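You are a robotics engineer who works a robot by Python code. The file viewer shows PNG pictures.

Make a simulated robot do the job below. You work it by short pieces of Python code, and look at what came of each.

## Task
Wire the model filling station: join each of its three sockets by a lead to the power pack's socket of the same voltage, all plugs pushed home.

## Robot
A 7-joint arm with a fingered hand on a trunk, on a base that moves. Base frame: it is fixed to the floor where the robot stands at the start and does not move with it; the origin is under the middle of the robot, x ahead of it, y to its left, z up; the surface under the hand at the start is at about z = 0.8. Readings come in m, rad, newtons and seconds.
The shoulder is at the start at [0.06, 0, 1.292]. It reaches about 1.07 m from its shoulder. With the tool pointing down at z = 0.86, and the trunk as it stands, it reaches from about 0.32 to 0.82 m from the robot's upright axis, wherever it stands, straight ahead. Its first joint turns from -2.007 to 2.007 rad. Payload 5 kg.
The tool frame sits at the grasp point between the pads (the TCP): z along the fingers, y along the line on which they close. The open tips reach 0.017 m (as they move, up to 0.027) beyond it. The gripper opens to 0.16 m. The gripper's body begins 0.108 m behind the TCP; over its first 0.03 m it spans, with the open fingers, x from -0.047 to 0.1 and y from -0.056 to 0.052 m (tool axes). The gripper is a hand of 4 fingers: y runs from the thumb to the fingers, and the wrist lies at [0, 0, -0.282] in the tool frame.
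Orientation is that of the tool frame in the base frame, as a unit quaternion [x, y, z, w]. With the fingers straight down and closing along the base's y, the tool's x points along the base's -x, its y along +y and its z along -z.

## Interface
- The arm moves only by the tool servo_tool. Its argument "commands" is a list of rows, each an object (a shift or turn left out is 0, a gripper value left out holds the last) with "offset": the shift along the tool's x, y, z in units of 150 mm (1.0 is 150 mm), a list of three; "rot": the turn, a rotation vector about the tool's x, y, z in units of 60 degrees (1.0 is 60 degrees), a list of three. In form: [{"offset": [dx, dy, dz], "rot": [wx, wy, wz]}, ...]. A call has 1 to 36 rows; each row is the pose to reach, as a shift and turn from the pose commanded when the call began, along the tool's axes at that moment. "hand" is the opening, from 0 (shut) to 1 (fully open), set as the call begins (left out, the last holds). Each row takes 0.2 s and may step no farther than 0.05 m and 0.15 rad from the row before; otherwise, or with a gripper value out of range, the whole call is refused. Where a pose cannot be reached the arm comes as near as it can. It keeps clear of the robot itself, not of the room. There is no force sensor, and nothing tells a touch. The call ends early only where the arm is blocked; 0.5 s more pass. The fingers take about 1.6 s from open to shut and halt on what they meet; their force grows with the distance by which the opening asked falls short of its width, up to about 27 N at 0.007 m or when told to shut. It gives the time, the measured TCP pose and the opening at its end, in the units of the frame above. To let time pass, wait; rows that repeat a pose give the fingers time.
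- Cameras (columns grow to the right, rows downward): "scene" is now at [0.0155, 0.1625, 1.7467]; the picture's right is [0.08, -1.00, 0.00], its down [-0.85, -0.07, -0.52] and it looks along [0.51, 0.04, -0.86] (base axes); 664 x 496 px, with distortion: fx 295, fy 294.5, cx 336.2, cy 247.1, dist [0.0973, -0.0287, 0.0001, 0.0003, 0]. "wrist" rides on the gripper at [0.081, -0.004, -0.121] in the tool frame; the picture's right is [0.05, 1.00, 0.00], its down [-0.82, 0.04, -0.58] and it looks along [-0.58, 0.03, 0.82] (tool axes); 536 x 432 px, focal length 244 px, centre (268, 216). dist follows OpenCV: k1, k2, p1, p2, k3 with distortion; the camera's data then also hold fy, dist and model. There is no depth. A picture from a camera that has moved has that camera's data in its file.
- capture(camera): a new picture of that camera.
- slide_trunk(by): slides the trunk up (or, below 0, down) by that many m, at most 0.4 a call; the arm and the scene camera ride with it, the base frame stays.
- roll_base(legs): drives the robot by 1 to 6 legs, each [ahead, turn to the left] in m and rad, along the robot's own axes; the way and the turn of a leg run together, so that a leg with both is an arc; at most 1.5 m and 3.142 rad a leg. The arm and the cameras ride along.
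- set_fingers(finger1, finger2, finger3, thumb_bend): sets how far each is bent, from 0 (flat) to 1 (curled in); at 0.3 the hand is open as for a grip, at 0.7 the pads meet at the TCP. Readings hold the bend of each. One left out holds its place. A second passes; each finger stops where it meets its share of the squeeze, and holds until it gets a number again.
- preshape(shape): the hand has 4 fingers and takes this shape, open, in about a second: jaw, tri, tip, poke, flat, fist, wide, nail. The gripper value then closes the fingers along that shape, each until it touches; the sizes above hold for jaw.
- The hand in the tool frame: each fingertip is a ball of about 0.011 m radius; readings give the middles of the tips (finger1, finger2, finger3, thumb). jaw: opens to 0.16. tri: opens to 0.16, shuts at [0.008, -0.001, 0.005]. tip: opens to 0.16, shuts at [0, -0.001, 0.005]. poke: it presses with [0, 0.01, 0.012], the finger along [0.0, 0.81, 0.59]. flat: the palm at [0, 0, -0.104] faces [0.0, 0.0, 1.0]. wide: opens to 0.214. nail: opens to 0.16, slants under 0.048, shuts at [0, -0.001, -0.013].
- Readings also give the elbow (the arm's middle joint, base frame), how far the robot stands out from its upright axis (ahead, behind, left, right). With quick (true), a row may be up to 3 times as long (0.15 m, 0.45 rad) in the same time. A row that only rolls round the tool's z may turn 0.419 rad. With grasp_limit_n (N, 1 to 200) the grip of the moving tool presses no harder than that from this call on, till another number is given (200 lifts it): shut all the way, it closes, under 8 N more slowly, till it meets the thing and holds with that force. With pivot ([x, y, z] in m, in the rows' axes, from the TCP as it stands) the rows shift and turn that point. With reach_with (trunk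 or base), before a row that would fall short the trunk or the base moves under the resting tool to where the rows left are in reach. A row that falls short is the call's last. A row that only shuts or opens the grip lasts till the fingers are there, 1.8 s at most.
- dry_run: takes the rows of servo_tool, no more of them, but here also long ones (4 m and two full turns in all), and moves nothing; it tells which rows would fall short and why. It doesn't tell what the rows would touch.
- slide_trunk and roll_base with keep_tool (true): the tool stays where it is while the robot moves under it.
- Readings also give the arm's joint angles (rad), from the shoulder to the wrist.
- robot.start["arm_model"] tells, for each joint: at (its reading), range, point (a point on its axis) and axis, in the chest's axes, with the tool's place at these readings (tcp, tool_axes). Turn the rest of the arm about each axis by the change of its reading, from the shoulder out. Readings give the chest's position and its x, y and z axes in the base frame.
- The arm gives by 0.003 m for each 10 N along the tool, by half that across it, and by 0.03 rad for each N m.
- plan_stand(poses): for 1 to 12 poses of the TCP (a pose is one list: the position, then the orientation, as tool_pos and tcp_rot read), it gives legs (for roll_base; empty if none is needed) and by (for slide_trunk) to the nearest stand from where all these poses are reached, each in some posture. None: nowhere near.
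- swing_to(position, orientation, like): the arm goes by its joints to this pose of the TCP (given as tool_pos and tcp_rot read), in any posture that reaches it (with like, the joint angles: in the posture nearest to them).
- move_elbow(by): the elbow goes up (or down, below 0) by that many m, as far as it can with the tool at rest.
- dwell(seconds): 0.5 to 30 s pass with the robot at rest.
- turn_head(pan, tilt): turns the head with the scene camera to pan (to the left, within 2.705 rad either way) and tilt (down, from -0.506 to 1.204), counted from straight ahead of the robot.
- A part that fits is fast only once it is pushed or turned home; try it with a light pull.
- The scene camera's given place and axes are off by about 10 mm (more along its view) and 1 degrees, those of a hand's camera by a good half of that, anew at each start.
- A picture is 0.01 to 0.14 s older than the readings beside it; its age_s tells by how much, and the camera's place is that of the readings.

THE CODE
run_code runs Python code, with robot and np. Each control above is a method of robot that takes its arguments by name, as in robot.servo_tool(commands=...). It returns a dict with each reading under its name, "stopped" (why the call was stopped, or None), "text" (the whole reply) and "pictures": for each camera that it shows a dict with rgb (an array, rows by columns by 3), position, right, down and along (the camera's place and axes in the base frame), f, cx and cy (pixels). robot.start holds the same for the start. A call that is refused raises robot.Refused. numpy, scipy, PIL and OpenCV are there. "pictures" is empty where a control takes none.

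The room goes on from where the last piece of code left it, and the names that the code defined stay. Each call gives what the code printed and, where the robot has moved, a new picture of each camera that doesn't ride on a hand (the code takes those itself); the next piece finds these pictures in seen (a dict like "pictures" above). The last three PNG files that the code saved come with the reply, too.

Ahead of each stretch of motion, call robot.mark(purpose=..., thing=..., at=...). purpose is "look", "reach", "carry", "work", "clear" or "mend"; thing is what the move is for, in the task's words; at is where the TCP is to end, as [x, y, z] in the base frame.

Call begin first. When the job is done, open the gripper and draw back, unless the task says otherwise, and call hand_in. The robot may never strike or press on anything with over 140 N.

Request:
begin()

```text
The code runs in /workdir/runs/start0.
clock: 0.0
tool_pos: [0.5232, -0.0864, 1.1579]
tcp_rot: [0.001, 1.0, -0.001, -0.001]
gripper_width: 0.16
shape: jaw
bend: [0.3, 0.3, 0.3, 0.3]
fingertips: [[0.0303, 0.0901, 0.0067], [0.0001, 0.0903, 0.0072], [-0.0305, 0.0901, 0.0066], [0.0003, -0.092, 0.0039]]
joint angles: [-0.052, 0.274, -0.271, 1.979, -0.19, 1.052, -2.119]
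elbow: [0.2015, -0.002, 1.6523]
trunk travel left (down, up): [-0.901, 0.089]
robot x, y, heading: [0.0006, -0.0005, -0.001]
stands out: [0.587, 0.302, 0.345, 0.345]
chest position: [0.0005, 0.0003, 1.291]
chest axes: [[1.0, 0.0, 0.0], [0.0, 1.0, -0.0001], [0.0, 0.0001, 1.0]]
head pan, tilt: [0.077, 1.028]
at 0 s; pictures: scene
```

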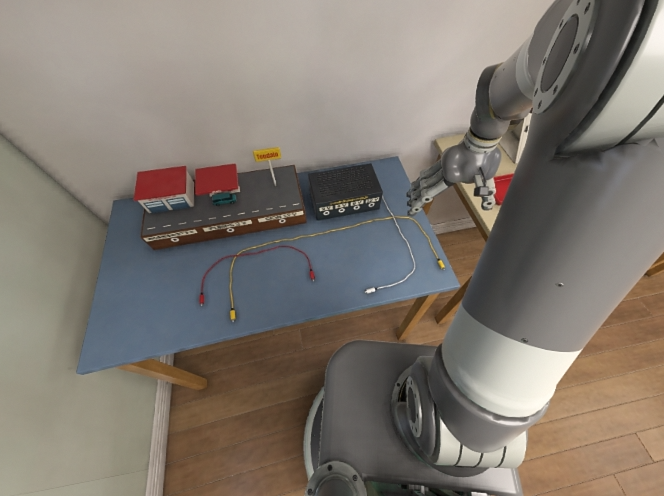

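```python
import numpy as np, cv2
from PIL import Image
print(robot.start.keys())
print(robot.start['arm_model'])
p=robot.start['pictures']['scene']
print({k:v for k,v in p.items() if k!='rgb'})
im=p['rgb']
def zoom(im,x0,y0,x1,y1,s,name):
    c=cv2.resize(im[y0:y1,x0:x1],None,fx=s,fy=s,interpolation=cv2.INTER_CUBIC)
    Image.fromarray(c).save(name)
zoom(im,120,130,470,340,4,'a.png')
r=robot.capture(camera='wrist')
w=r['pictures']['wrist']
print({k:v for k,v in w.items() if k!='rgb'})
zoom(w['rgb'],0,0,536,432,2,'w.png')
```

```text
dict_keys(['stopped', 'text', 'clock', 'tool_pos', 'tcp_rot', 'gripper_width', 'shape', 'bend', 'fingertips', 'joint angles', 'elbow', 'trunk travel left (down, up)', 'robot x, y, heading', 'stands out', 'chest position', 'chest axes', 'head pan, tilt', 'pictures', 'arm_model'])
{'at': [-0.05323, 0.27419, -0.27105, 1.97868, -0.19042, 1.05296, -2.11953], 'range': [[-1.95477, 1.95477], [-0.31416, 2.70526], [-2.56563, 2.56563], [0.03491, 2.56563], [-2.86234, 2.86234], [-2.86234, 2.86234], [-3.00197, 3.00197]], 'point': [[0.0599, -0.0001, -0.0999], [0.0599, -0.0001, 0.0001], [0.0913, 0.0016, 0.1118], [0.2017, -0.0031, 0.3622], [0.3214, -0.0319, 0.3149], [0.5235, -0.087, 0.1488], [0.5235, -0.087, 0.0788]], 'axis': [[0.0, 0.0001, -1.0], [-0.0531, 0.9986, 0.0], [0.2703, 0.0143, 0.9627], [0.2062, 0.9758, -0.0724], [0.756, -0.2059, -0.6213], [0.4517, 0.7388, -0.5002], [0.0, 0.0, -1.0]], 'slides': [False, False, False, False, False, False, False], 'tcp': [0.5235, -0.087, -0.1329], 'tool_axes': [[-1.0, 0.0, 0.0], [0.0, 1.0, 0.0], [0.0, 0.0, -1.0]]}
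{'position': array([0.0155, 0.1625, 1.7467]), 'right': array([ 0.0774, -0.997 ,  0.    ]), 'down': array([-0.854 , -0.0664, -0.5161]), 'along': array([ 0.5145,  0.0399, -0.8565]), 'f': 295.0, 'cx': 336.2, 'cy': 247.1, 'fy': 294.5, 'dist': array([ 0.0973, -0.0287,  0.0001,  0.0003,  0.    ]), 'model': 'radial', 'age_s': 0.044}
{'position': array([ 0.4427, -0.0907,  1.2785]), 'right': array([-5.110e-02,  9.987e-01,  1.000e-04]), 'down': array([0.8161, 0.0417, 0.5764]), 'along': array([ 0.5757,  0.0295, -0.8171]), 'f': 244.5, 'cx': 268.0, 'cy': 216.0, 'age_s': 0.021}
at 0 s; pictures: a.png, w.png
```

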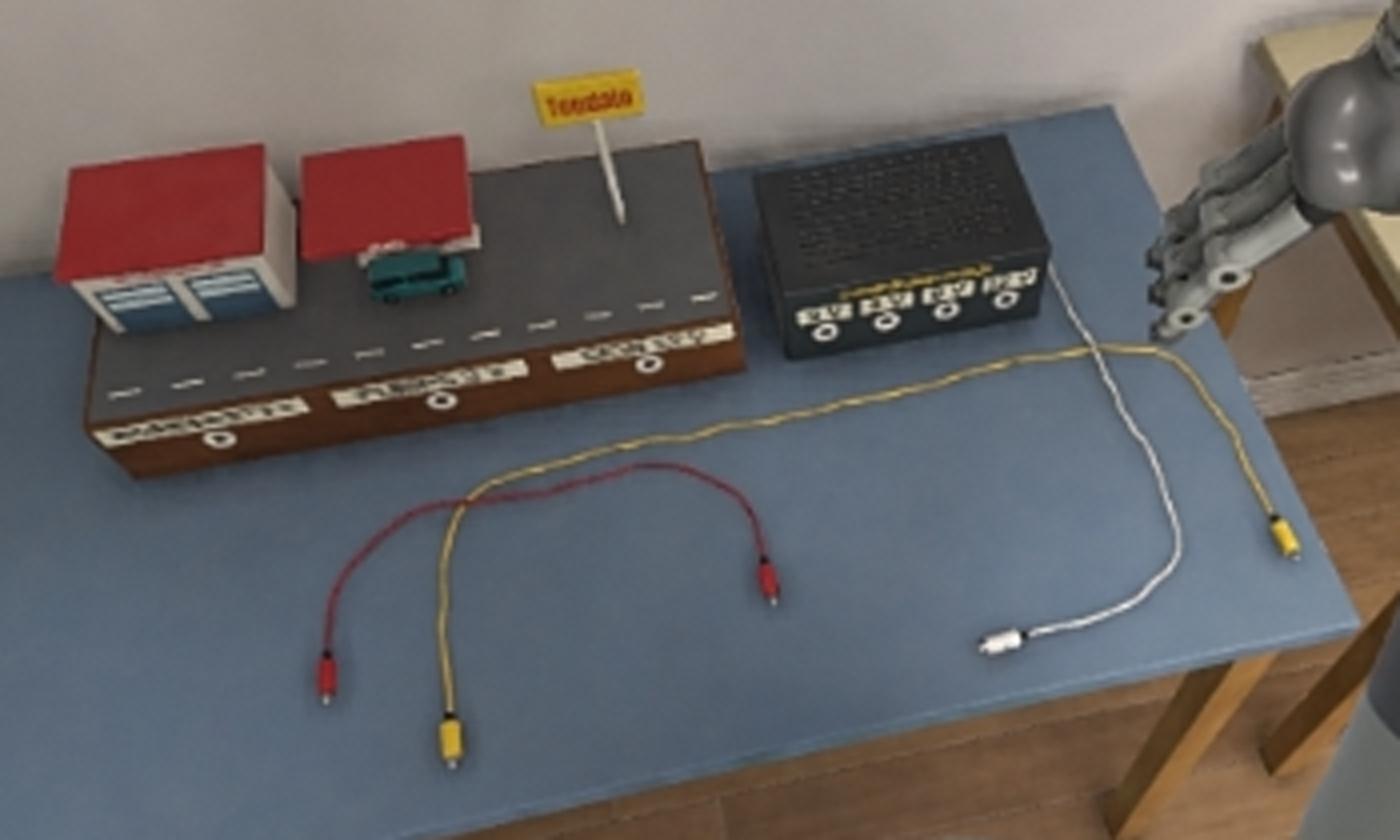

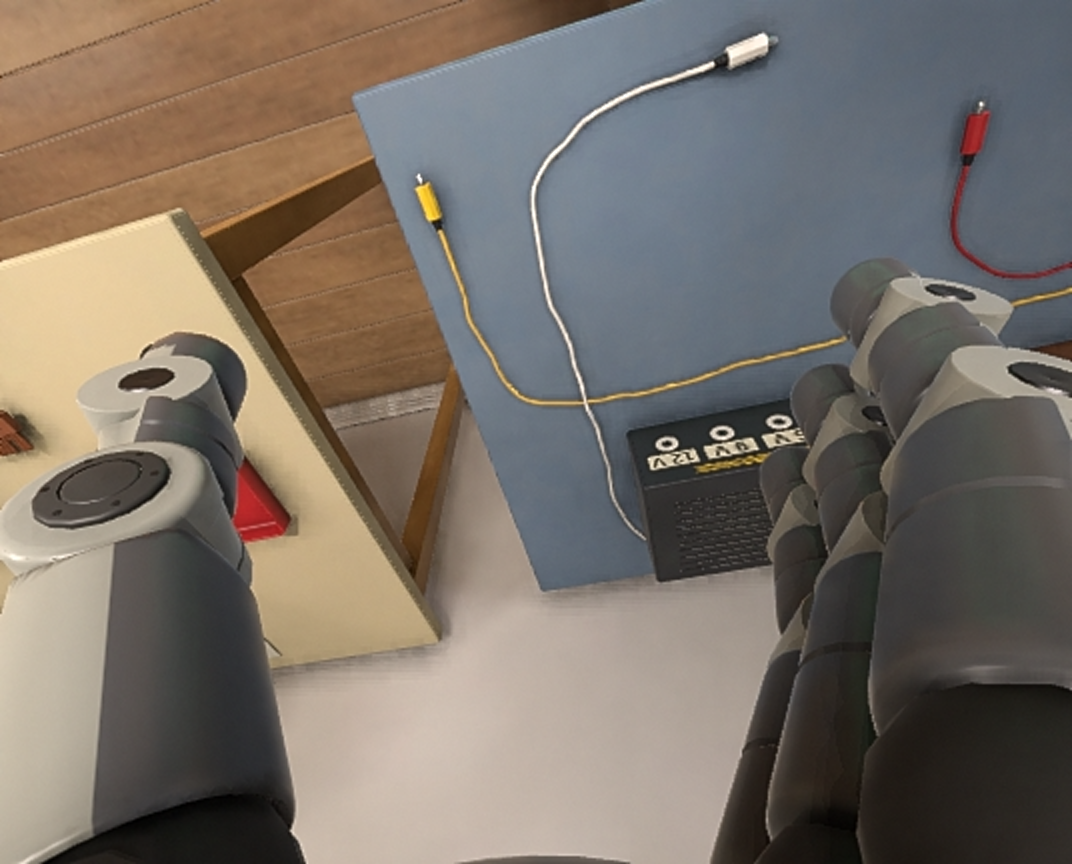

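```python
from scipy.spatial.transform import Rotation as Rot
np.set_printoptions(precision=4,suppress=True,linewidth=150)
def Kd(p):
    K=np.array([[p['f'],0,p['cx']],[0,p.get('fy',p['f']),p['cy']],[0,0,1.]])
    return K,np.array(p.get('dist',np.zeros(5)),float)
def Rc(p): return np.stack([p['right'],p['down'],p['along']],1)
def ray(p,u,v):
    K,d=Kd(p)
    n=cv2.undistortPoints(np.array([[[u,v]]],float),K,d)[0,0]
    r=Rc(p)@np.array([n[0],n[1],1]); return np.array(p['position']),r/np.linalg.norm(r)
def onz(p,u,v,z):
    o,r=ray(p,u,v); return o+r*(z-o[2])/r[2]
def proj(p,X):
    K,d=Kd(p); X=np.atleast_2d(X)
    c=(X-p['position'])@Rc(p)
    return cv2.projectPoints(c,np.zeros(3),np.zeros(3),K,d)[0][:,0]
def tri(obs):
    A=np.zeros((3,3));b=np.zeros(3);rs=[]
    for p,u,v in obs:
        o,r=ray(p,u,v);M=np.eye(3)-np.outer(r,r);A+=M;b+=M@o;rs.append((o,M))
    X=np.linalg.solve(A,b)
    return X,[round(float(np.linalg.norm(M@(X-o))),4) for o,M in rs]
s0=p;w0=w
def S(x,y): return (s0,120+(x+.5)/4-.5,130+(y+.5)/4-.5)
def W(x,y): return (w0,(x+.5)/2-.5,(y+.5)/2-.5)
for n,a,b in [('corner FR',S(1358,622),W(355,95)),('corner BR',S(1112,105),W(541,590)),('white',S(1002,642),W(746,50)),('yellowR',S(1285,537),W(429,202)),('redR',S(768,580),W(975,133)),('12V',S(1006,299),W(666,443)),('9V',S(946,310),W(722,433)),('6V',S(886,321),W(779,422)),('packtopFR',S(1050,245),W(640,487)),('packtopBR',S(1005,135),W(657,582)),('packbotFR',S(1038,316),W(627,431))]:
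    print(n,tri([a,b]))
zoom(s0['rgb'],135,195,315,255,8,'a.png')
zoom(s0['rgb'],300,150,420,230,10,'b.png')
zoom(w0['rgb'],280,190,420,300,8,'c.png')
```

```text
corner FR (array([ 0.456 , -0.2242,  0.8178]), [0.0067, 0.0067])
corner BR (array([ 1.1562, -0.0462,  0.7405]), [0.0004, 0.0004])
white (array([0.4148, 0.0731, 0.8041]), [0.006, 0.006])
yellowR (array([ 0.5309, -0.1729,  0.8176]), [0.007, 0.007])
redR (array([0.4589, 0.2816, 0.7999]), [0.0052, 0.0052])
12V (array([0.7815, 0.0808, 0.815 ]), [0.004, 0.004])
9V (array([0.7597, 0.1404, 0.8199]), [0.0035, 0.0035])
6V (array([0.739 , 0.1987, 0.8233]), [0.0033, 0.0033])
packtopFR (array([0.8071, 0.0447, 0.8675]), [0.0048, 0.0048])
packtopBR (array([0.9554, 0.0916, 0.8732]), [0.0008, 0.0008])
packbotFR (array([0.7961, 0.0433, 0.7726]), [0.0043, 0.0043])
at 0 s; pictures: a.png, b.png, c.png
```

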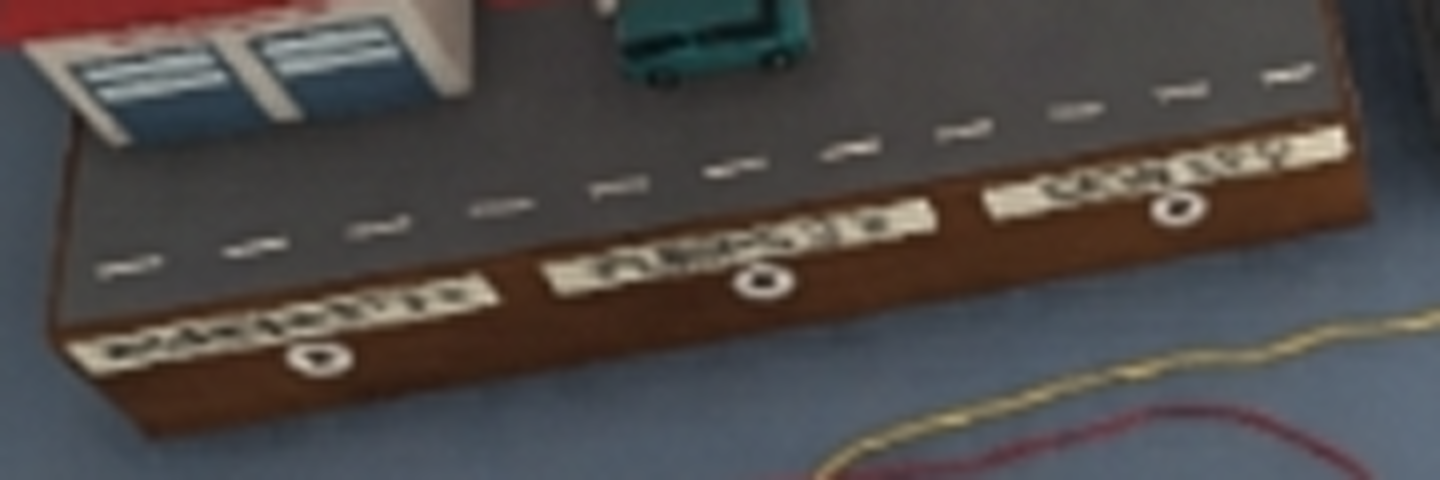

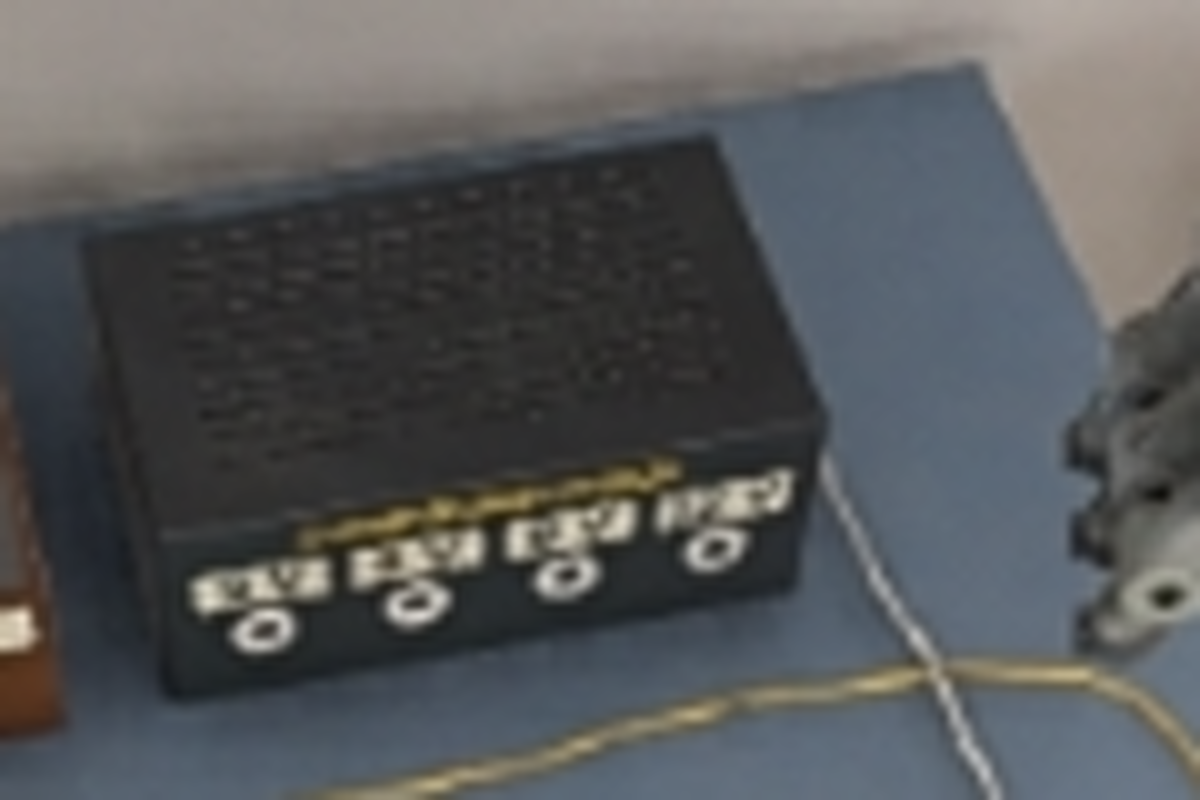

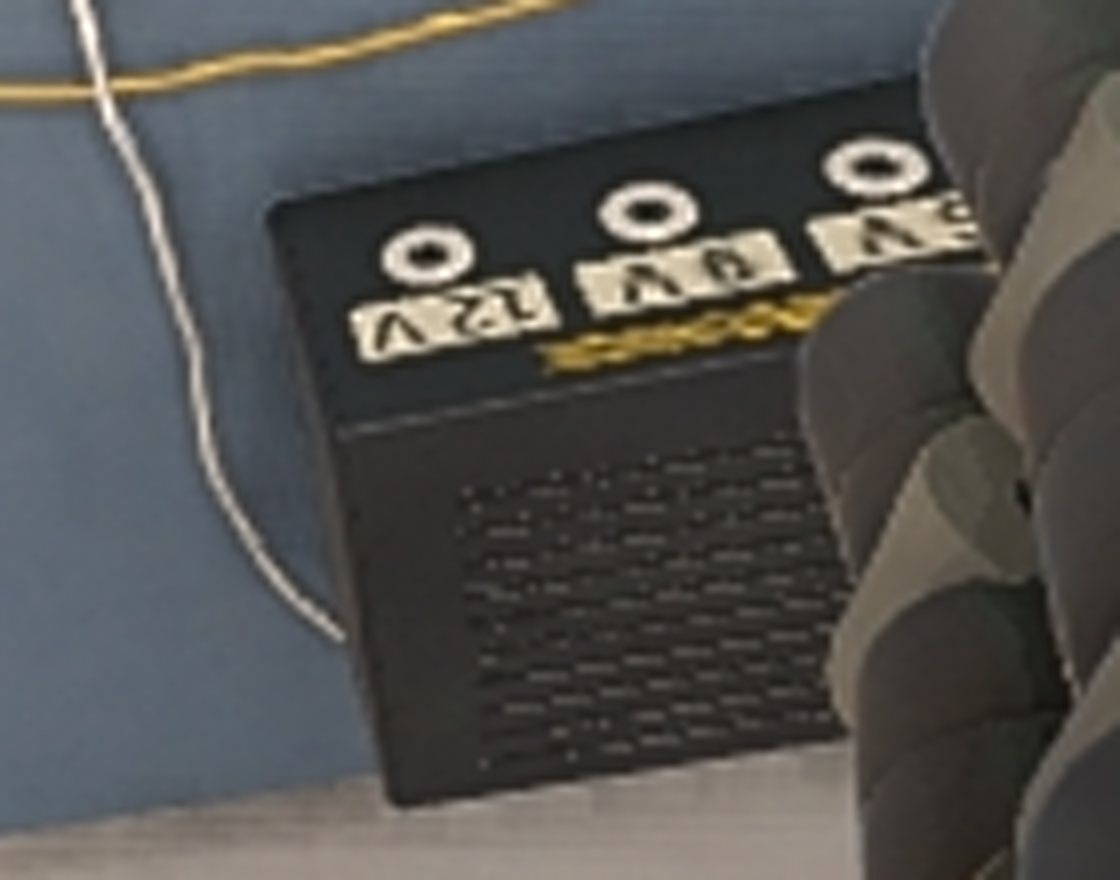

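```python
for n,a in [('FR',S(1358,622)),('BR',S(1112,105)),('FL',(s0,77,373)),('BL',(s0,113,201)),('white',S(1002,642)),('yR',S(1285,537)),('rR',S(768,580)),('rL',S(327,678)),('yL',S(451,742)),('stBL',S(135,478)),('stBR',S(745,370)),('pkBL',S(788,360)),('pkBR',S(1038,316))]:
    print(n,onz(*a,0.8))
for n,b in [('FR',W(355,95)),('BR',W(541,590)),('white',W(746,50)),('yR',W(429,202)),('rR',W(975,133)),('pkBR',W(627,431))]:
    print('w',n,onz(*b,0.8))
def topview(p,z,x0,x1,y0,y1,res,name=None,T=None):
    xs=np.arange(x1,x0,-res); ys=np.arange(y1,y0,-res)
    X,Y=np.meshgrid(xs,ys,indexing='ij')
    P=np.stack([X.ravel(),Y.ravel(),np.full(X.size,z)],1)
    if T is not None: P=T(P)
    c=(P-p['position'])@Rc(p)
    K,d=Kd(p)
    xn=c[:,0]/c[:,2];yn=c[:,1]/c[:,2];r2=xn**2+yn**2
    f=1+d[0]*r2+d[1]*r2**2
    u=K[0,0]*(xn*f+2*d[2]*xn*yn+d[3]*(r2+2*xn**2))+K[0,2];v=K[1,1]*(yn*f+d[2]*(r2+2*yn**2)+2*d[3]*xn*yn)+K[1,2]
    bad=(c[:,2]<0.01)|(r2>2.6);u[bad]=-10
    out=cv2.remap(p['rgb'],u.reshape(X.shape).astype('f4'),v.reshape(X.shape).astype('f4'),cv2.INTER_CUBIC)
    if name: Image.fromarray(out).save(name)
    return out
topview(s0,0.8,-0.1,1.2,-0.5,1.3,0.0015,'a.png')
topview(s0,0.0,-0.6,1.8,-1.4,1.8,0.003,'b.png')
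```

```text
FR [ 0.465  -0.2245  0.8   ]
BR [ 1.0882 -0.0336  0.8   ]
FL [0.1103 0.9085 0.8   ]
BL [0.7281 1.1011 0.8   ]
white [0.421  0.0771 0.8   ]
yR [ 0.5432 -0.1725  0.8   ]
rR [0.4638 0.2846 0.8   ]
rL [0.3479 0.6379 0.8   ]
yL [0.3008 0.5225 0.8   ]
stBL [0.5245 0.8658 0.8   ]
stBR [0.6897 0.3347 0.8   ]
pkBL [0.7052 0.2939 0.8   ]
pkBR [0.7794 0.0474 0.8   ]
w FR [ 0.4551 -0.2364  0.8   ]
w BR [ 1.0778 -0.0512  0.8   ]
w white [0.4108 0.0696 0.8   ]
w yR [ 0.5316 -0.1829  0.8   ]
w rR [0.455  0.2772 0.8   ]
w pkBR [0.7721 0.0345 0.8   ]
at 0 s; pictures: a.png, b.png
```

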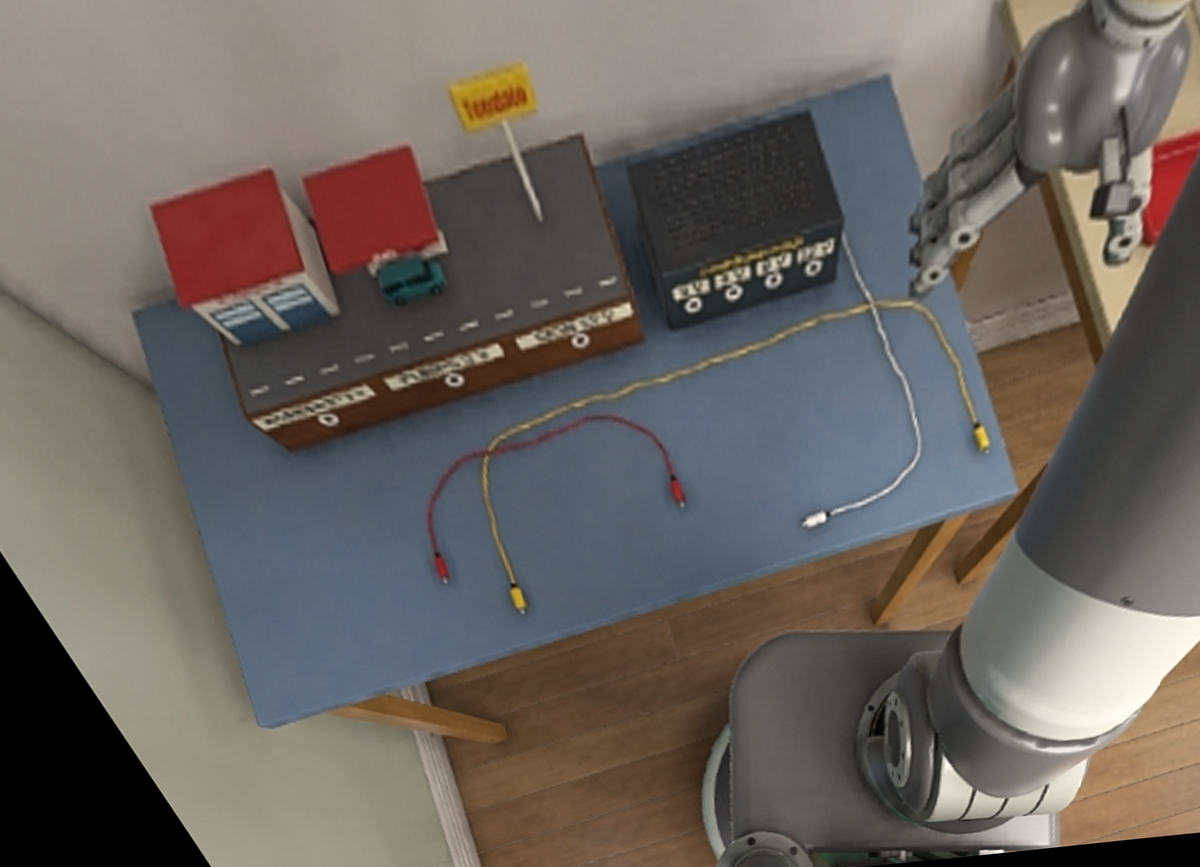

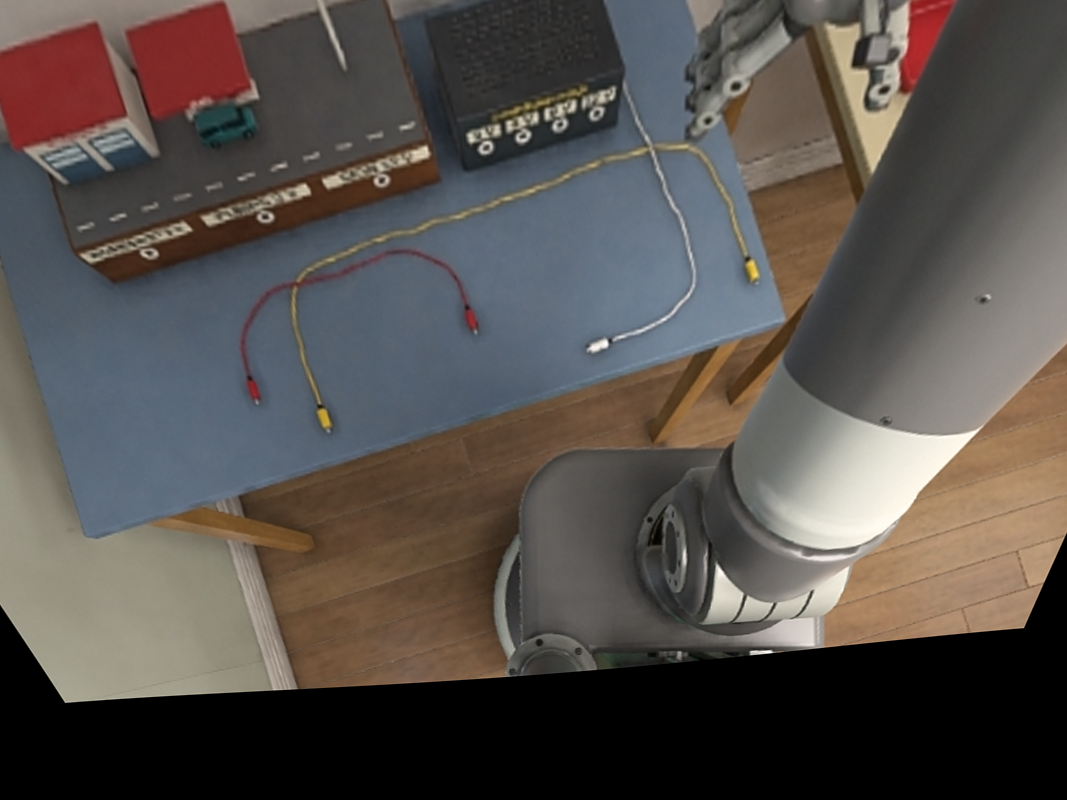

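```python
TH=np.radians(17.2)
Rt=Rot.from_euler('z',TH).as_matrix()
def T2B(x): return np.asarray(x,float)@Rt.T
def B2T(x): return np.asarray(x,float)@Rt
for n,a in [('FR',S(1358,622)),('BR',S(1112,105)),('FL',(s0,77,373)),('stBL',S(135,478)),('stBR',S(745,370)),('pkBL',S(788,360)),('pkBR',S(1038,316)),('white hid',(w0,280+345/8,190+637/8)),('wh2',(w0,280+215/8,190+480/8))]:
    print(n,B2T(onz(*a,0.8)))
def onu(p,u,v,U):
    o,r=ray(p,u,v);o=B2T(o);r=B2T(r); return o+r*(U-o[0])/r[0]
for n,a in [('work',S(220,438)),('pumps',S(442,400)),('sign',S(649,364)),('p1',S(825,331)),('p2',S(886,321)),('p3',S(946,310)),('p4',S(1006,299)),('sttopL',S(85,428)),('sttopR',S(737,312)),('pktopR',S(1050,245))]:
    print(n,onu(*a,0.758))
for n,a in [('12',W(666,443)),('9',W(722,433)),('6',W(779,422)),('top',W(640,487))]: print(n,onu(*a,0.748))
for n,a,b,c,d in [('white',W(726,59),W(767,42),W(778,39),W(715,64)),('yR',W(434,221),W(424,184),W(419,173),W(439,230)),('rR',W(970,155),W(980,112),W(982,100),W(968,166))]:
    P=[B2T(onz(*x,0.81)) for x in (a,b,c,d)]
    print(n,P,np.linalg.norm(P[0]-P[1]),np.linalg.norm(P[2]-P[1]))
AM=robot.start['arm_model']
q0=np.array(AM['at']);qr=np.array(AM['range']);AP=np.array(AM['point']);AX=np.array(AM['axis']);AX/=np.linalg.norm(AX,axis=1)[:,None]
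def fk(q,base=(0,0,0),ch=1.291):
    R=Rot.from_euler('z',base[2]).as_matrix();t=np.array([base[0],base[1],ch]);ax=[];pt=[]
    for i in range(7):
        ax.append(R@AX[i]);pt.append(R@AP[i]+t)
        Ri=Rot.from_rotvec(AX[i]*(q[i]-q0[i])).as_matrix()
        t=t+R@(AP[i]-Ri@AP[i]);R=R@Ri
    return R@np.array(AM['tcp'])+t,R@np.array(AM['tool_axes']).T,np.array(ax),np.array(pt)
def ik(P,R,q,base=(0,0,0),ch=1.291,it=200):
    q=np.array(q,float)
    for k in range(it):
        p,r,ax,pt=fk(q,base,ch)
        e=np.r_[P-p,0.3*Rot.from_matrix(R@r.T).as_rotvec()]
        if np.linalg.norm(e)<1e-5:break
        J=np.r_[np.cross(ax,p-pt).T,0.3*ax.T]
        dq=J.T@np.linalg.solve(J@J.T+1e-4*np.eye(6),e)
        q+=dq*min(1,0.15/np.abs(dq).max())
    return q,np.linalg.norm(e)
def ori(yaw,tilt,roll=0):
    # yaw: direction of the plug's pin in the table frame (deg), tilt: fingers lean toward the pin
    R0=np.diag([-1.,1,-1])
    return Rot.from_euler('z',TH+np.radians(yaw)).as_matrix()@Rot.from_euler('x',np.radians(roll)).as_matrix()@Rot.from_euler('y',-np.radians(tilt)).as_matrix()@R0
print(ori(0,20))
print(np.linalg.norm(AP[3]-AP[1]),np.linalg.norm(AP[5]-AP[3]))
zoom(w0['rgb'],340,5,410,45,14,'a.png');zoom(w0['rgb'],465,40,515,95,14,'b.png');zoom(s0['rgb'],215,235,265,275,16,'c.png')
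```

```text
FR [ 0.3779 -0.352   0.8   ]
BR [ 1.0296 -0.3539  0.8   ]
FL [0.374  0.8353 0.8   ]
stBL [0.757 0.672 0.8  ]
stBR [0.7579 0.1158 0.8   ]
pkBL [0.7606 0.0722 0.8   ]
pkBR [ 0.7585 -0.1852  0.8   ]
white hid [ 0.942  -0.1952  0.8   ]
wh2 [ 0.8558 -0.2279  0.8   ]
work [0.758  0.5851 0.8361]
pumps [0.758  0.3947 0.8362]
sign [0.758  0.2045 0.8362]
p1 [0.758  0.0341 0.839 ]
p2 [ 0.758  -0.0264  0.8375]
p3 [ 0.758  -0.0867  0.8377]
p4 [ 0.758  -0.1474  0.8379]
sttopL [0.758  0.6706 0.8809]
sttopR [0.758  0.1151 0.8901]
pktopR [ 0.758  -0.1825  0.9067]
12 [ 0.748  -0.157   0.8367]
9 [ 0.748  -0.0961  0.8385]
6 [ 0.748  -0.0358  0.8389]
top [ 0.748  -0.1971  0.8995]
white [array([ 0.4145, -0.0732,  0.81  ]), array([ 0.4117, -0.0431,  0.81  ]), array([ 0.4119, -0.0351,  0.81  ]), array([ 0.4155, -0.0815,  0.81  ])] 0.03023932042397011 0.007947477656745533
yR [array([ 0.4683, -0.3309,  0.81  ]), array([ 0.4381, -0.3284,  0.81  ]), array([ 0.4291, -0.3294,  0.81  ]), array([ 0.4767, -0.3293,  0.81  ])] 0.030362235387321506 0.009020027281467505
rR [array([0.5303, 0.1229, 0.81  ]), array([0.4993, 0.1232, 0.81  ]), array([0.4909, 0.1227, 0.81  ]), array([0.5388, 0.1233, 0.81  ])] 0.031025041392419513 0.008365108885037402
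[[-0.8977 -0.2957  0.3267]
 [-0.2779  0.9553  0.1011]
 [-0.342   0.     -0.9397]]
0.38888642300805515 0.39513796324828115
at 0 s; pictures: a.png, b.png, c.png
```

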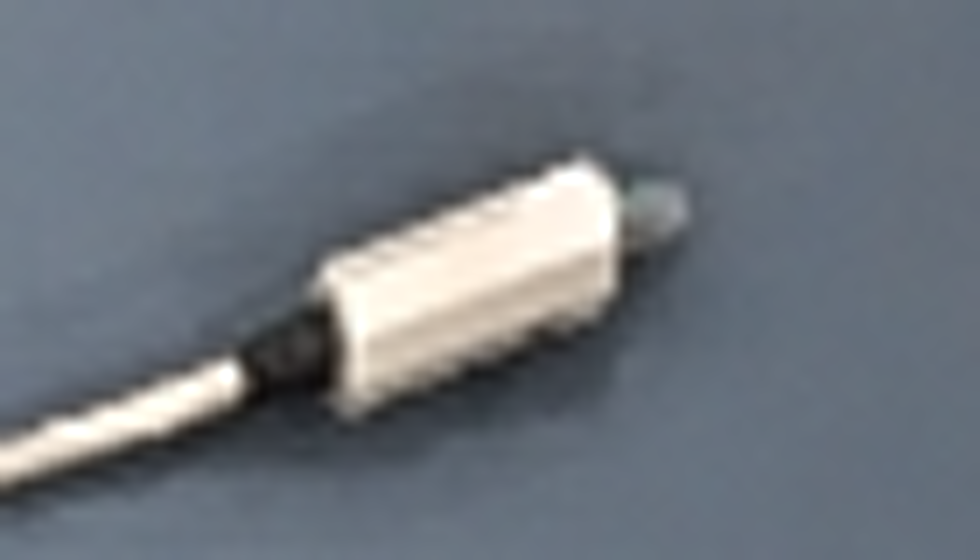

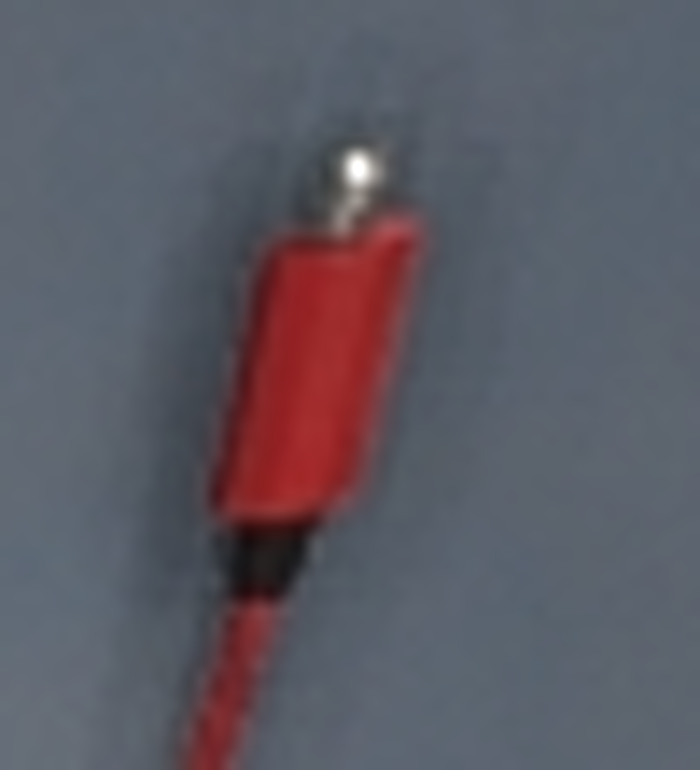

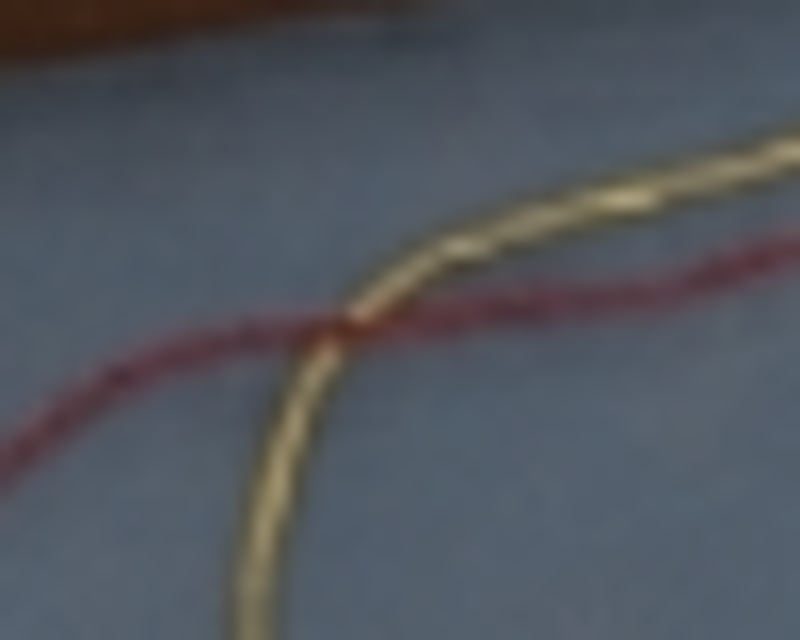

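```python
robot.mark(purpose='reach',thing='plug of the red lead',at=[0.455,0.277,0.81])
r=robot.preshape(shape='nail')
print(r['text'])
w1=robot.capture(camera='wrist')['pictures']['wrist']
s1=robot.capture(camera='scene')['pictures']['scene']
zoom(w1['rgb'],0,0,536,432,2,'w.png')
zoom(s1['rgb'],370,100,530,240,7,'a.png')
```

```text
clock: 0.9
tool_pos: [0.5232, -0.0864, 1.1579]
tcp_rot: [0.001, 1.0, -0.001, -0.001]
gripper_width: 0.16
shape: nail
bend: [0.03, 0.3, 0.03, 0.25]
fingertips: [[0.0297, 0.1225, -0.0139], [0.0001, 0.0903, 0.0072], [-0.0305, 0.1234, -0.0143], [0.0002, -0.0925, 0.0049]]
joint angles: [-0.052, 0.274, -0.271, 1.979, -0.19, 1.052, -2.121]
elbow: [0.2015, -0.002, 1.6523]
trunk travel left (down, up): [-0.901, 0.089]
robot x, y, heading: [0.0006, -0.0005, -0.001]
stands out: [0.587, 0.302, 0.345, 0.345]
chest position: [0.0005, 0.0003, 1.291]
chest axes: [[1.0, 0.0, -0.0001], [0.0, 1.0, 0.0], [0.0001, 0.0, 1.0]]
head pan, tilt: [0.077, 1.028]
at 1 s; pictures: scene, w.png, a.png
```

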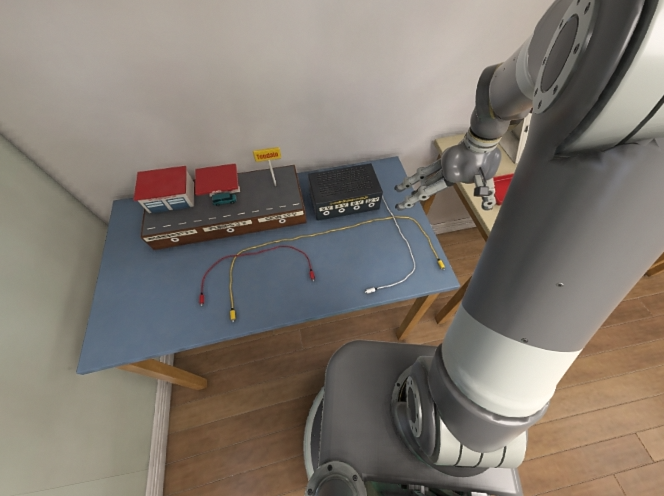

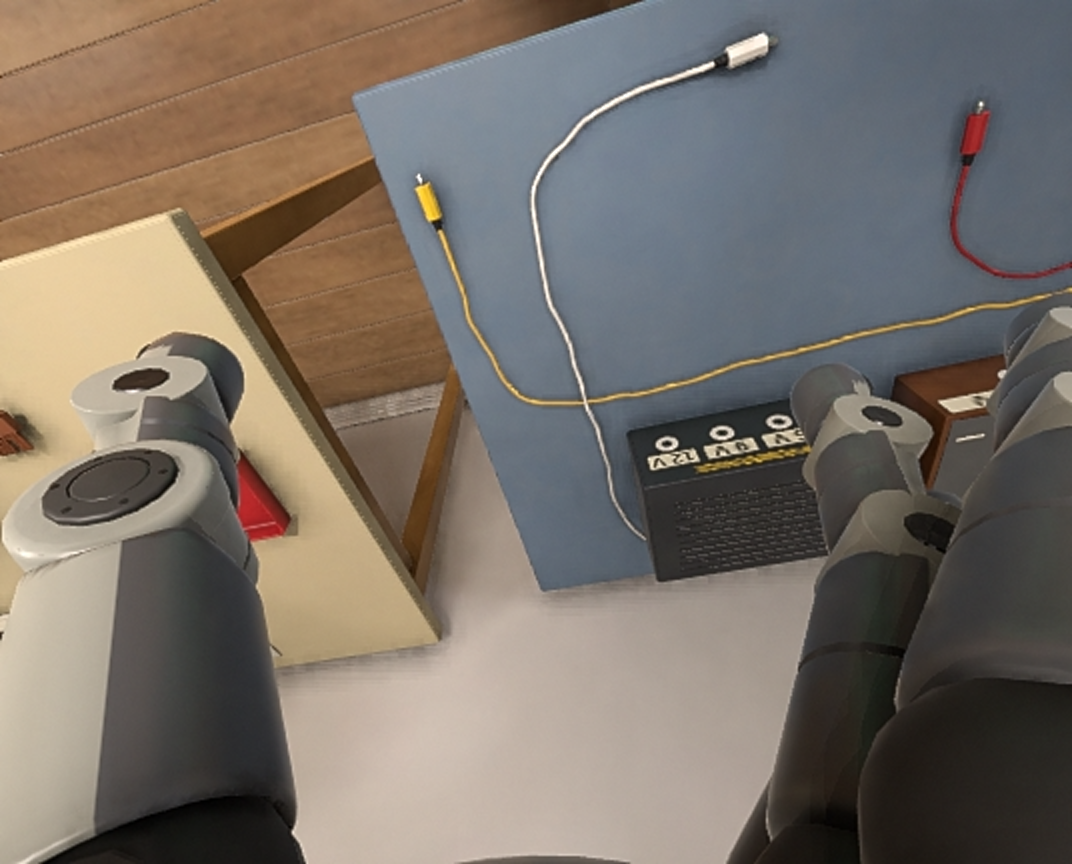

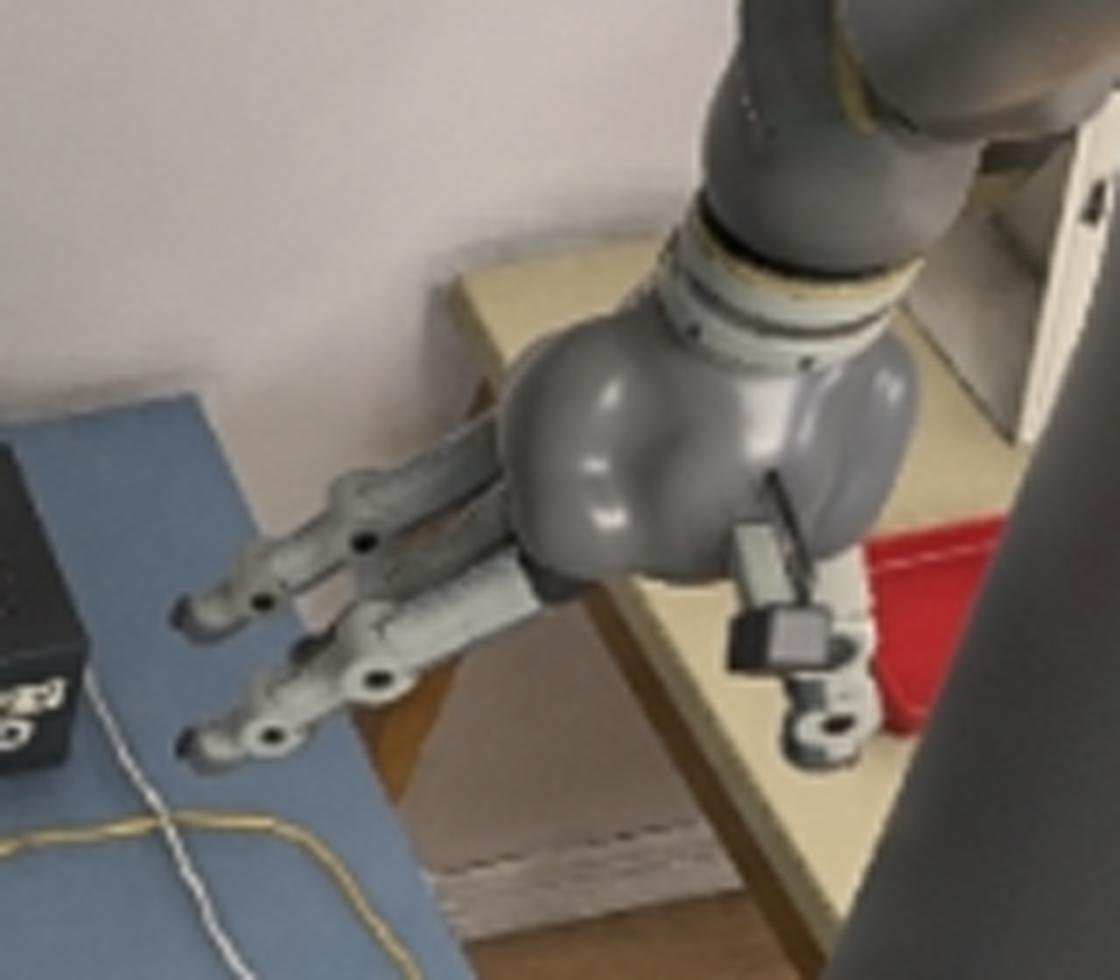

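```python
for z in (0.1,0.2,0.3): print(onz(s0,304,445,z))
print(onz(s0,345,341,1.19),onz(s0,326,375,1.19))
views=[]
def snap(name=None,cam='wrist',s=2):
    r=robot.capture(camera=cam);p=r['pictures'][cam]
    p['tool_pos']=np.array(r['tool_pos']) if 'tool_pos' in r else None
    p['tcp_rot']=np.array(r['tcp_rot']) if 'tcp_rot' in r else None
    p['cam']=cam;p['tips']=r.get('fingertips')
    views.append(p)
    if name: zoom(p['rgb'],0,0,p['rgb'].shape[1],p['rgb'].shape[0],s,name)
    return p
robot.mark(purpose='reach',thing='stand at the middle of the table, for the leads and sockets',at=T2B([0.6,0.085,1.158]).tolist())
r=robot.roll_base(legs=[[0,1.43],[0.188,0]])
print(r['stopped'],r['robot x, y, heading'])
wa=snap('w.png')
r=robot.roll_base(legs=[[0,TH-r['robot x, y, heading'][2]]])
print(r['text'])
wb=snap('a.png')
print(wb.keys())
```

```text
[-0.0497  0.3035  0.1   ]
[-0.0458  0.2949  0.2   ]
[-0.0418  0.2863  0.3   ]
[0.1504 0.1568 1.19  ] [0.0916 0.186  1.19  ]
None [0.0209, 0.1906, 1.426]
clock: 9.3
tool_pos: [0.5547, 0.2508, 1.1595]
tcp_rot: [-0.141, 0.99, 0.0, 0.0]
gripper_width: 0.16
shape: nail
bend: [0.02, 0.3, 0.02, 0.3]
fingertips: [[0.0301, 0.1244, -0.0149], [-0.0007, 0.0905, 0.006], [-0.03, 0.1252, -0.0149], [0.0002, -0.0925, 0.0049]]
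joint angles: [-0.051, 0.274, -0.271, 1.977, -0.19, 1.054, -2.122]
elbow: [0.2216, 0.2405, 1.6567]
trunk travel left (down, up): [-0.901, 0.089]
robot x, y, heading: [0.0278, 0.1882, 0.28]
stands out: [0.588, 0.302, 0.345, 0.345]
chest position: [0.0267, 0.1889, 1.2911]
chest axes: [[0.9605, 0.2782, 0.0], [-0.2782, 0.9605, -0.0001], [0.0, 0.0001, 1.0]]
head pan, tilt: [0.077, 1.028]
dict_keys(['position', 'right', 'down', 'along', 'f', 'cx', 'cy', 'age_s', 'rgb', 'tool_pos', 'tcp_rot', 'cam', 'tips'])
at 9 s; pictures: scene, w.png, a.png
```

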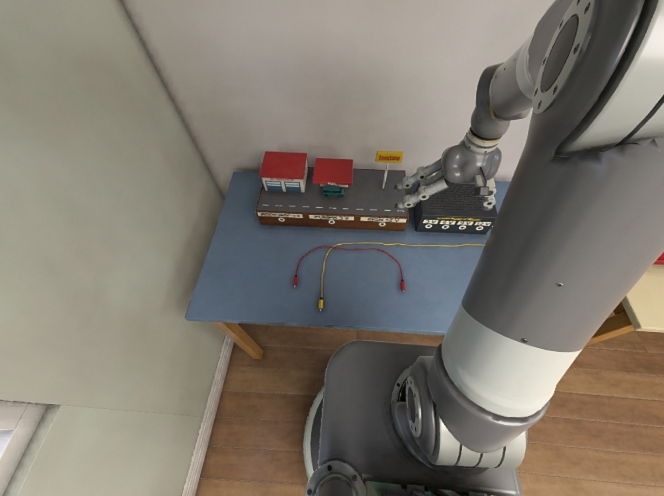

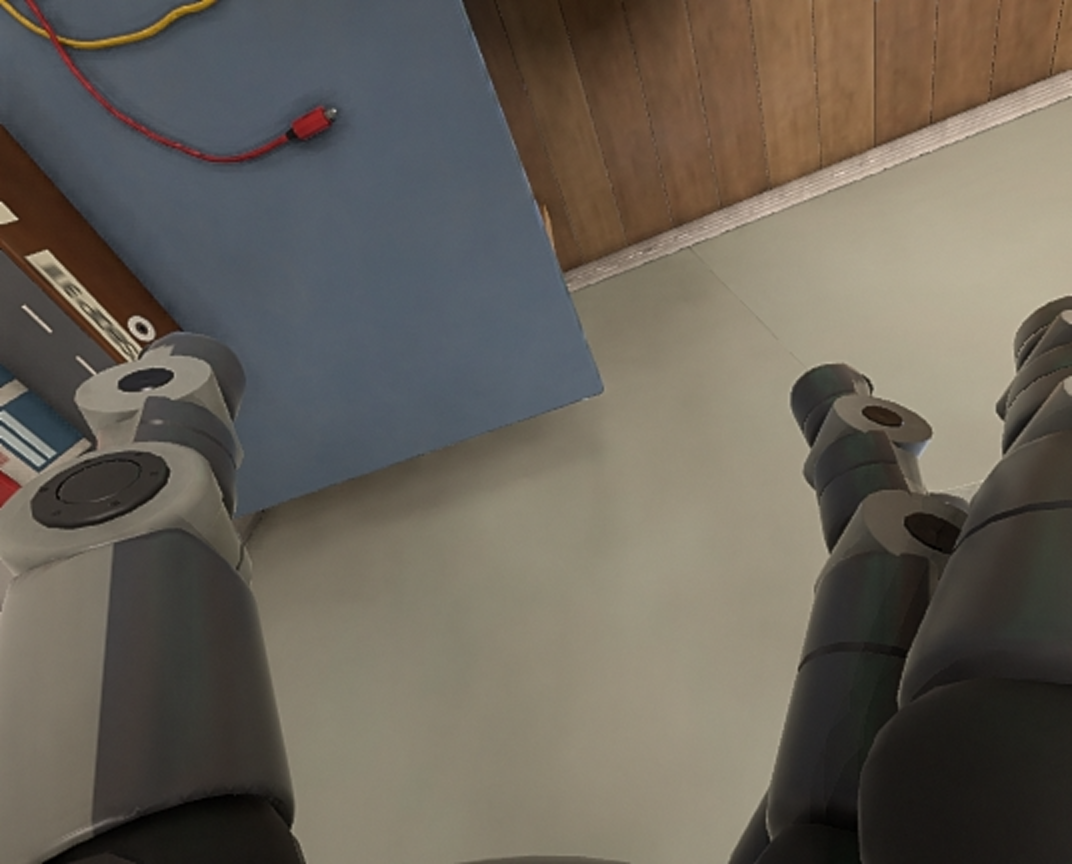

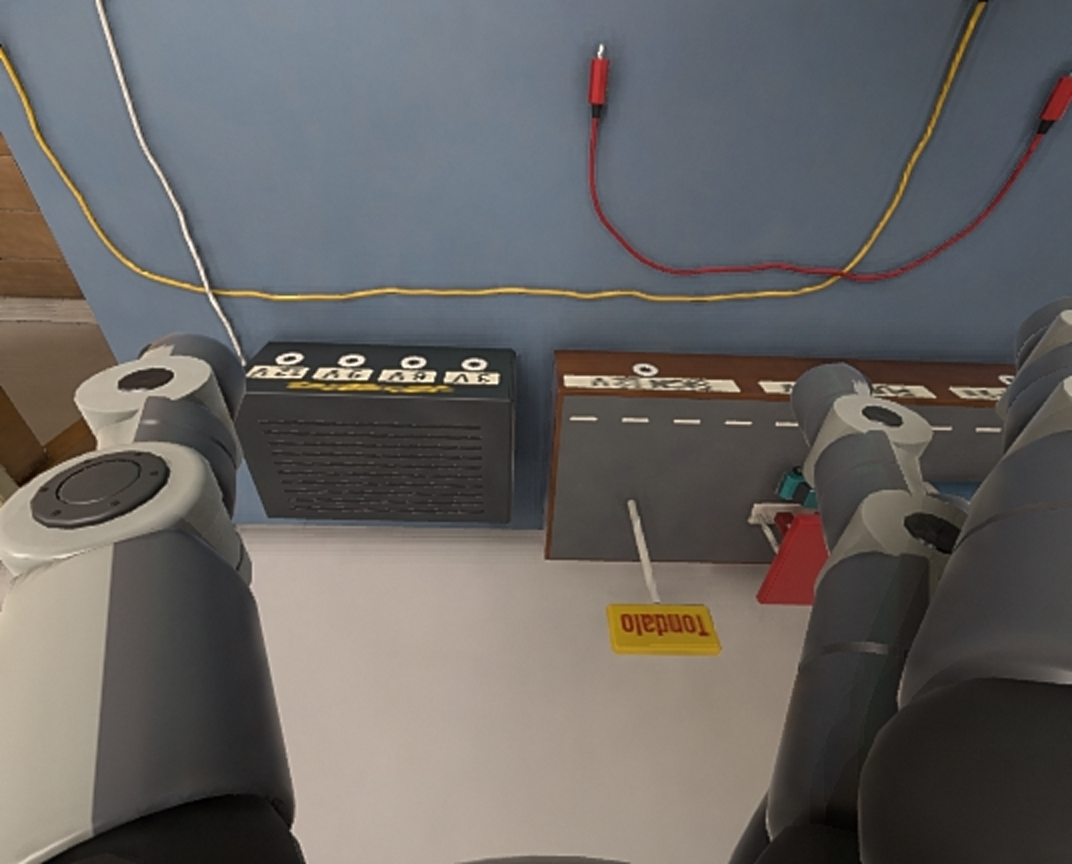

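```python
s2=seen['scene']
def faceview(p,U,v0,v1,z0,z1,res,name=None):
    T=lambda P:T2B(np.stack([np.full(len(P),U),P[:,1],P[:,0]],1))
    return topview(p,0,z0,z1,v0,v1,res,name,T)
def tview(p,z,u0,u1,v0,v1,res,name=None):
    return topview(p,z,u0,u1,v0,v1,res,name,T2B)
rows=[faceview(x,U,-0.22,0.7,0.8,0.91,0.0006) for x,U in ((s0,0.758),(s2,0.758),(wb,0.748),(wa,0.748))]
Image.fromarray(np.vstack(rows)).save('a.png')
BASE=(0.027,0.189,0.282)
qs=np.array(r['joint angles'])
print(fk(qs,BASE)[0],r['tool_pos'])
def sols(P,R,n=60):
    out=[];rng=np.random.default_rng(0)
    for k in range(n):
        q=qs.copy();q[4:]=rng.uniform(-3,3,3)
        az=np.arctan2(P[1]-0.2,P[0]-0.08)-BASE[2];q[0]=-az;q[2]=0
        q,e=ik(P,R,q,BASE);q[4:]=(q[4:]+np.pi)%(2*np.pi)-np.pi
        if e<1e-3 and not any(np.sign(q[5])==np.sign(o[5]) for o in out): out.append(q)
        if len(out)==2:break
    return sorted(out,key=lambda q:-q[5])
for n,P,R in [('rR',(0.515,0.123,0.81),ori(180,20)),('yR',(0.453,-0.33,0.81),ori(180,20)),('rL',(0.51,0.5,0.81),ori(180,20)),('wh',(0.413,-0.06,0.81),ori(90,20)),('12V',(0.73,-0.15,0.84),ori(0,20,30)),('3V',(0.73,0.03,0.84),ori(0,20,30)),('sign',(0.73,0.2,0.84),ori(0,20,30)),('work',(0.73,0.58,0.84),ori(0,20,30))]:
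    print(n,[np.round(q,2) for q in sols(T2B(P),R)])
```

```text
[0.5547 0.2504 1.1587] [0.5547, 0.2508, 1.1595]
rR [array([ 0.54,  1.15,  0.51,  1.9 , -1.09,  0.86,  1.91]), array([-0.34,  1.13, -0.47,  1.9 , -2.2 , -0.79, -2.03])]
yR [array([ 1.14,  1.33,  0.46,  1.24, -1.22,  1.23,  0.86]), array([ 1.02,  1.29,  0.25,  1.24,  2.79, -1.13, -1.74])]
rL [array([-0.1 ,  1.34,  0.74,  1.57, -1.06,  1.03,  2.39]), array([-0.86,  1.18, -0.3 ,  1.57, -2.19, -0.98, -1.2 ])]
wh [array([ 1.45,  1.18,  0.61,  2.03, -1.06,  0.62,  2.77]), array([ 0.61,  1.04, -0.26,  2.03, -1.99, -0.67, -1.58])]
12V [array([ 0.86,  1.35,  0.23,  1.11,  0.23,  1.03, -2.92]), array([ 0.55,  1.36, -0.32,  1.11, -1.65, -1.29,  0.61])]
3V [array([ 0.87,  1.24,  0.51,  1.58,  0.21,  0.5 , -2.61]), array([ 0.98,  1.31,  0.67,  1.58, -3.09, -0.48,  1.08])]
sign [array([ 0.72,  1.25,  0.63,  1.79,  0.18,  0.13, -2.25]), array([ 0.75,  1.27,  0.67,  1.79,  3.04, -0.12,  1.27])]
work [array([-0.48,  1.15,  0.06,  1.58,  2.11,  0.3 ,  3.07]), array([-0.11,  1.26,  0.56,  1.58,  0.73, -0.19, -1.98])]
at 9 s; pictures: a.png
```

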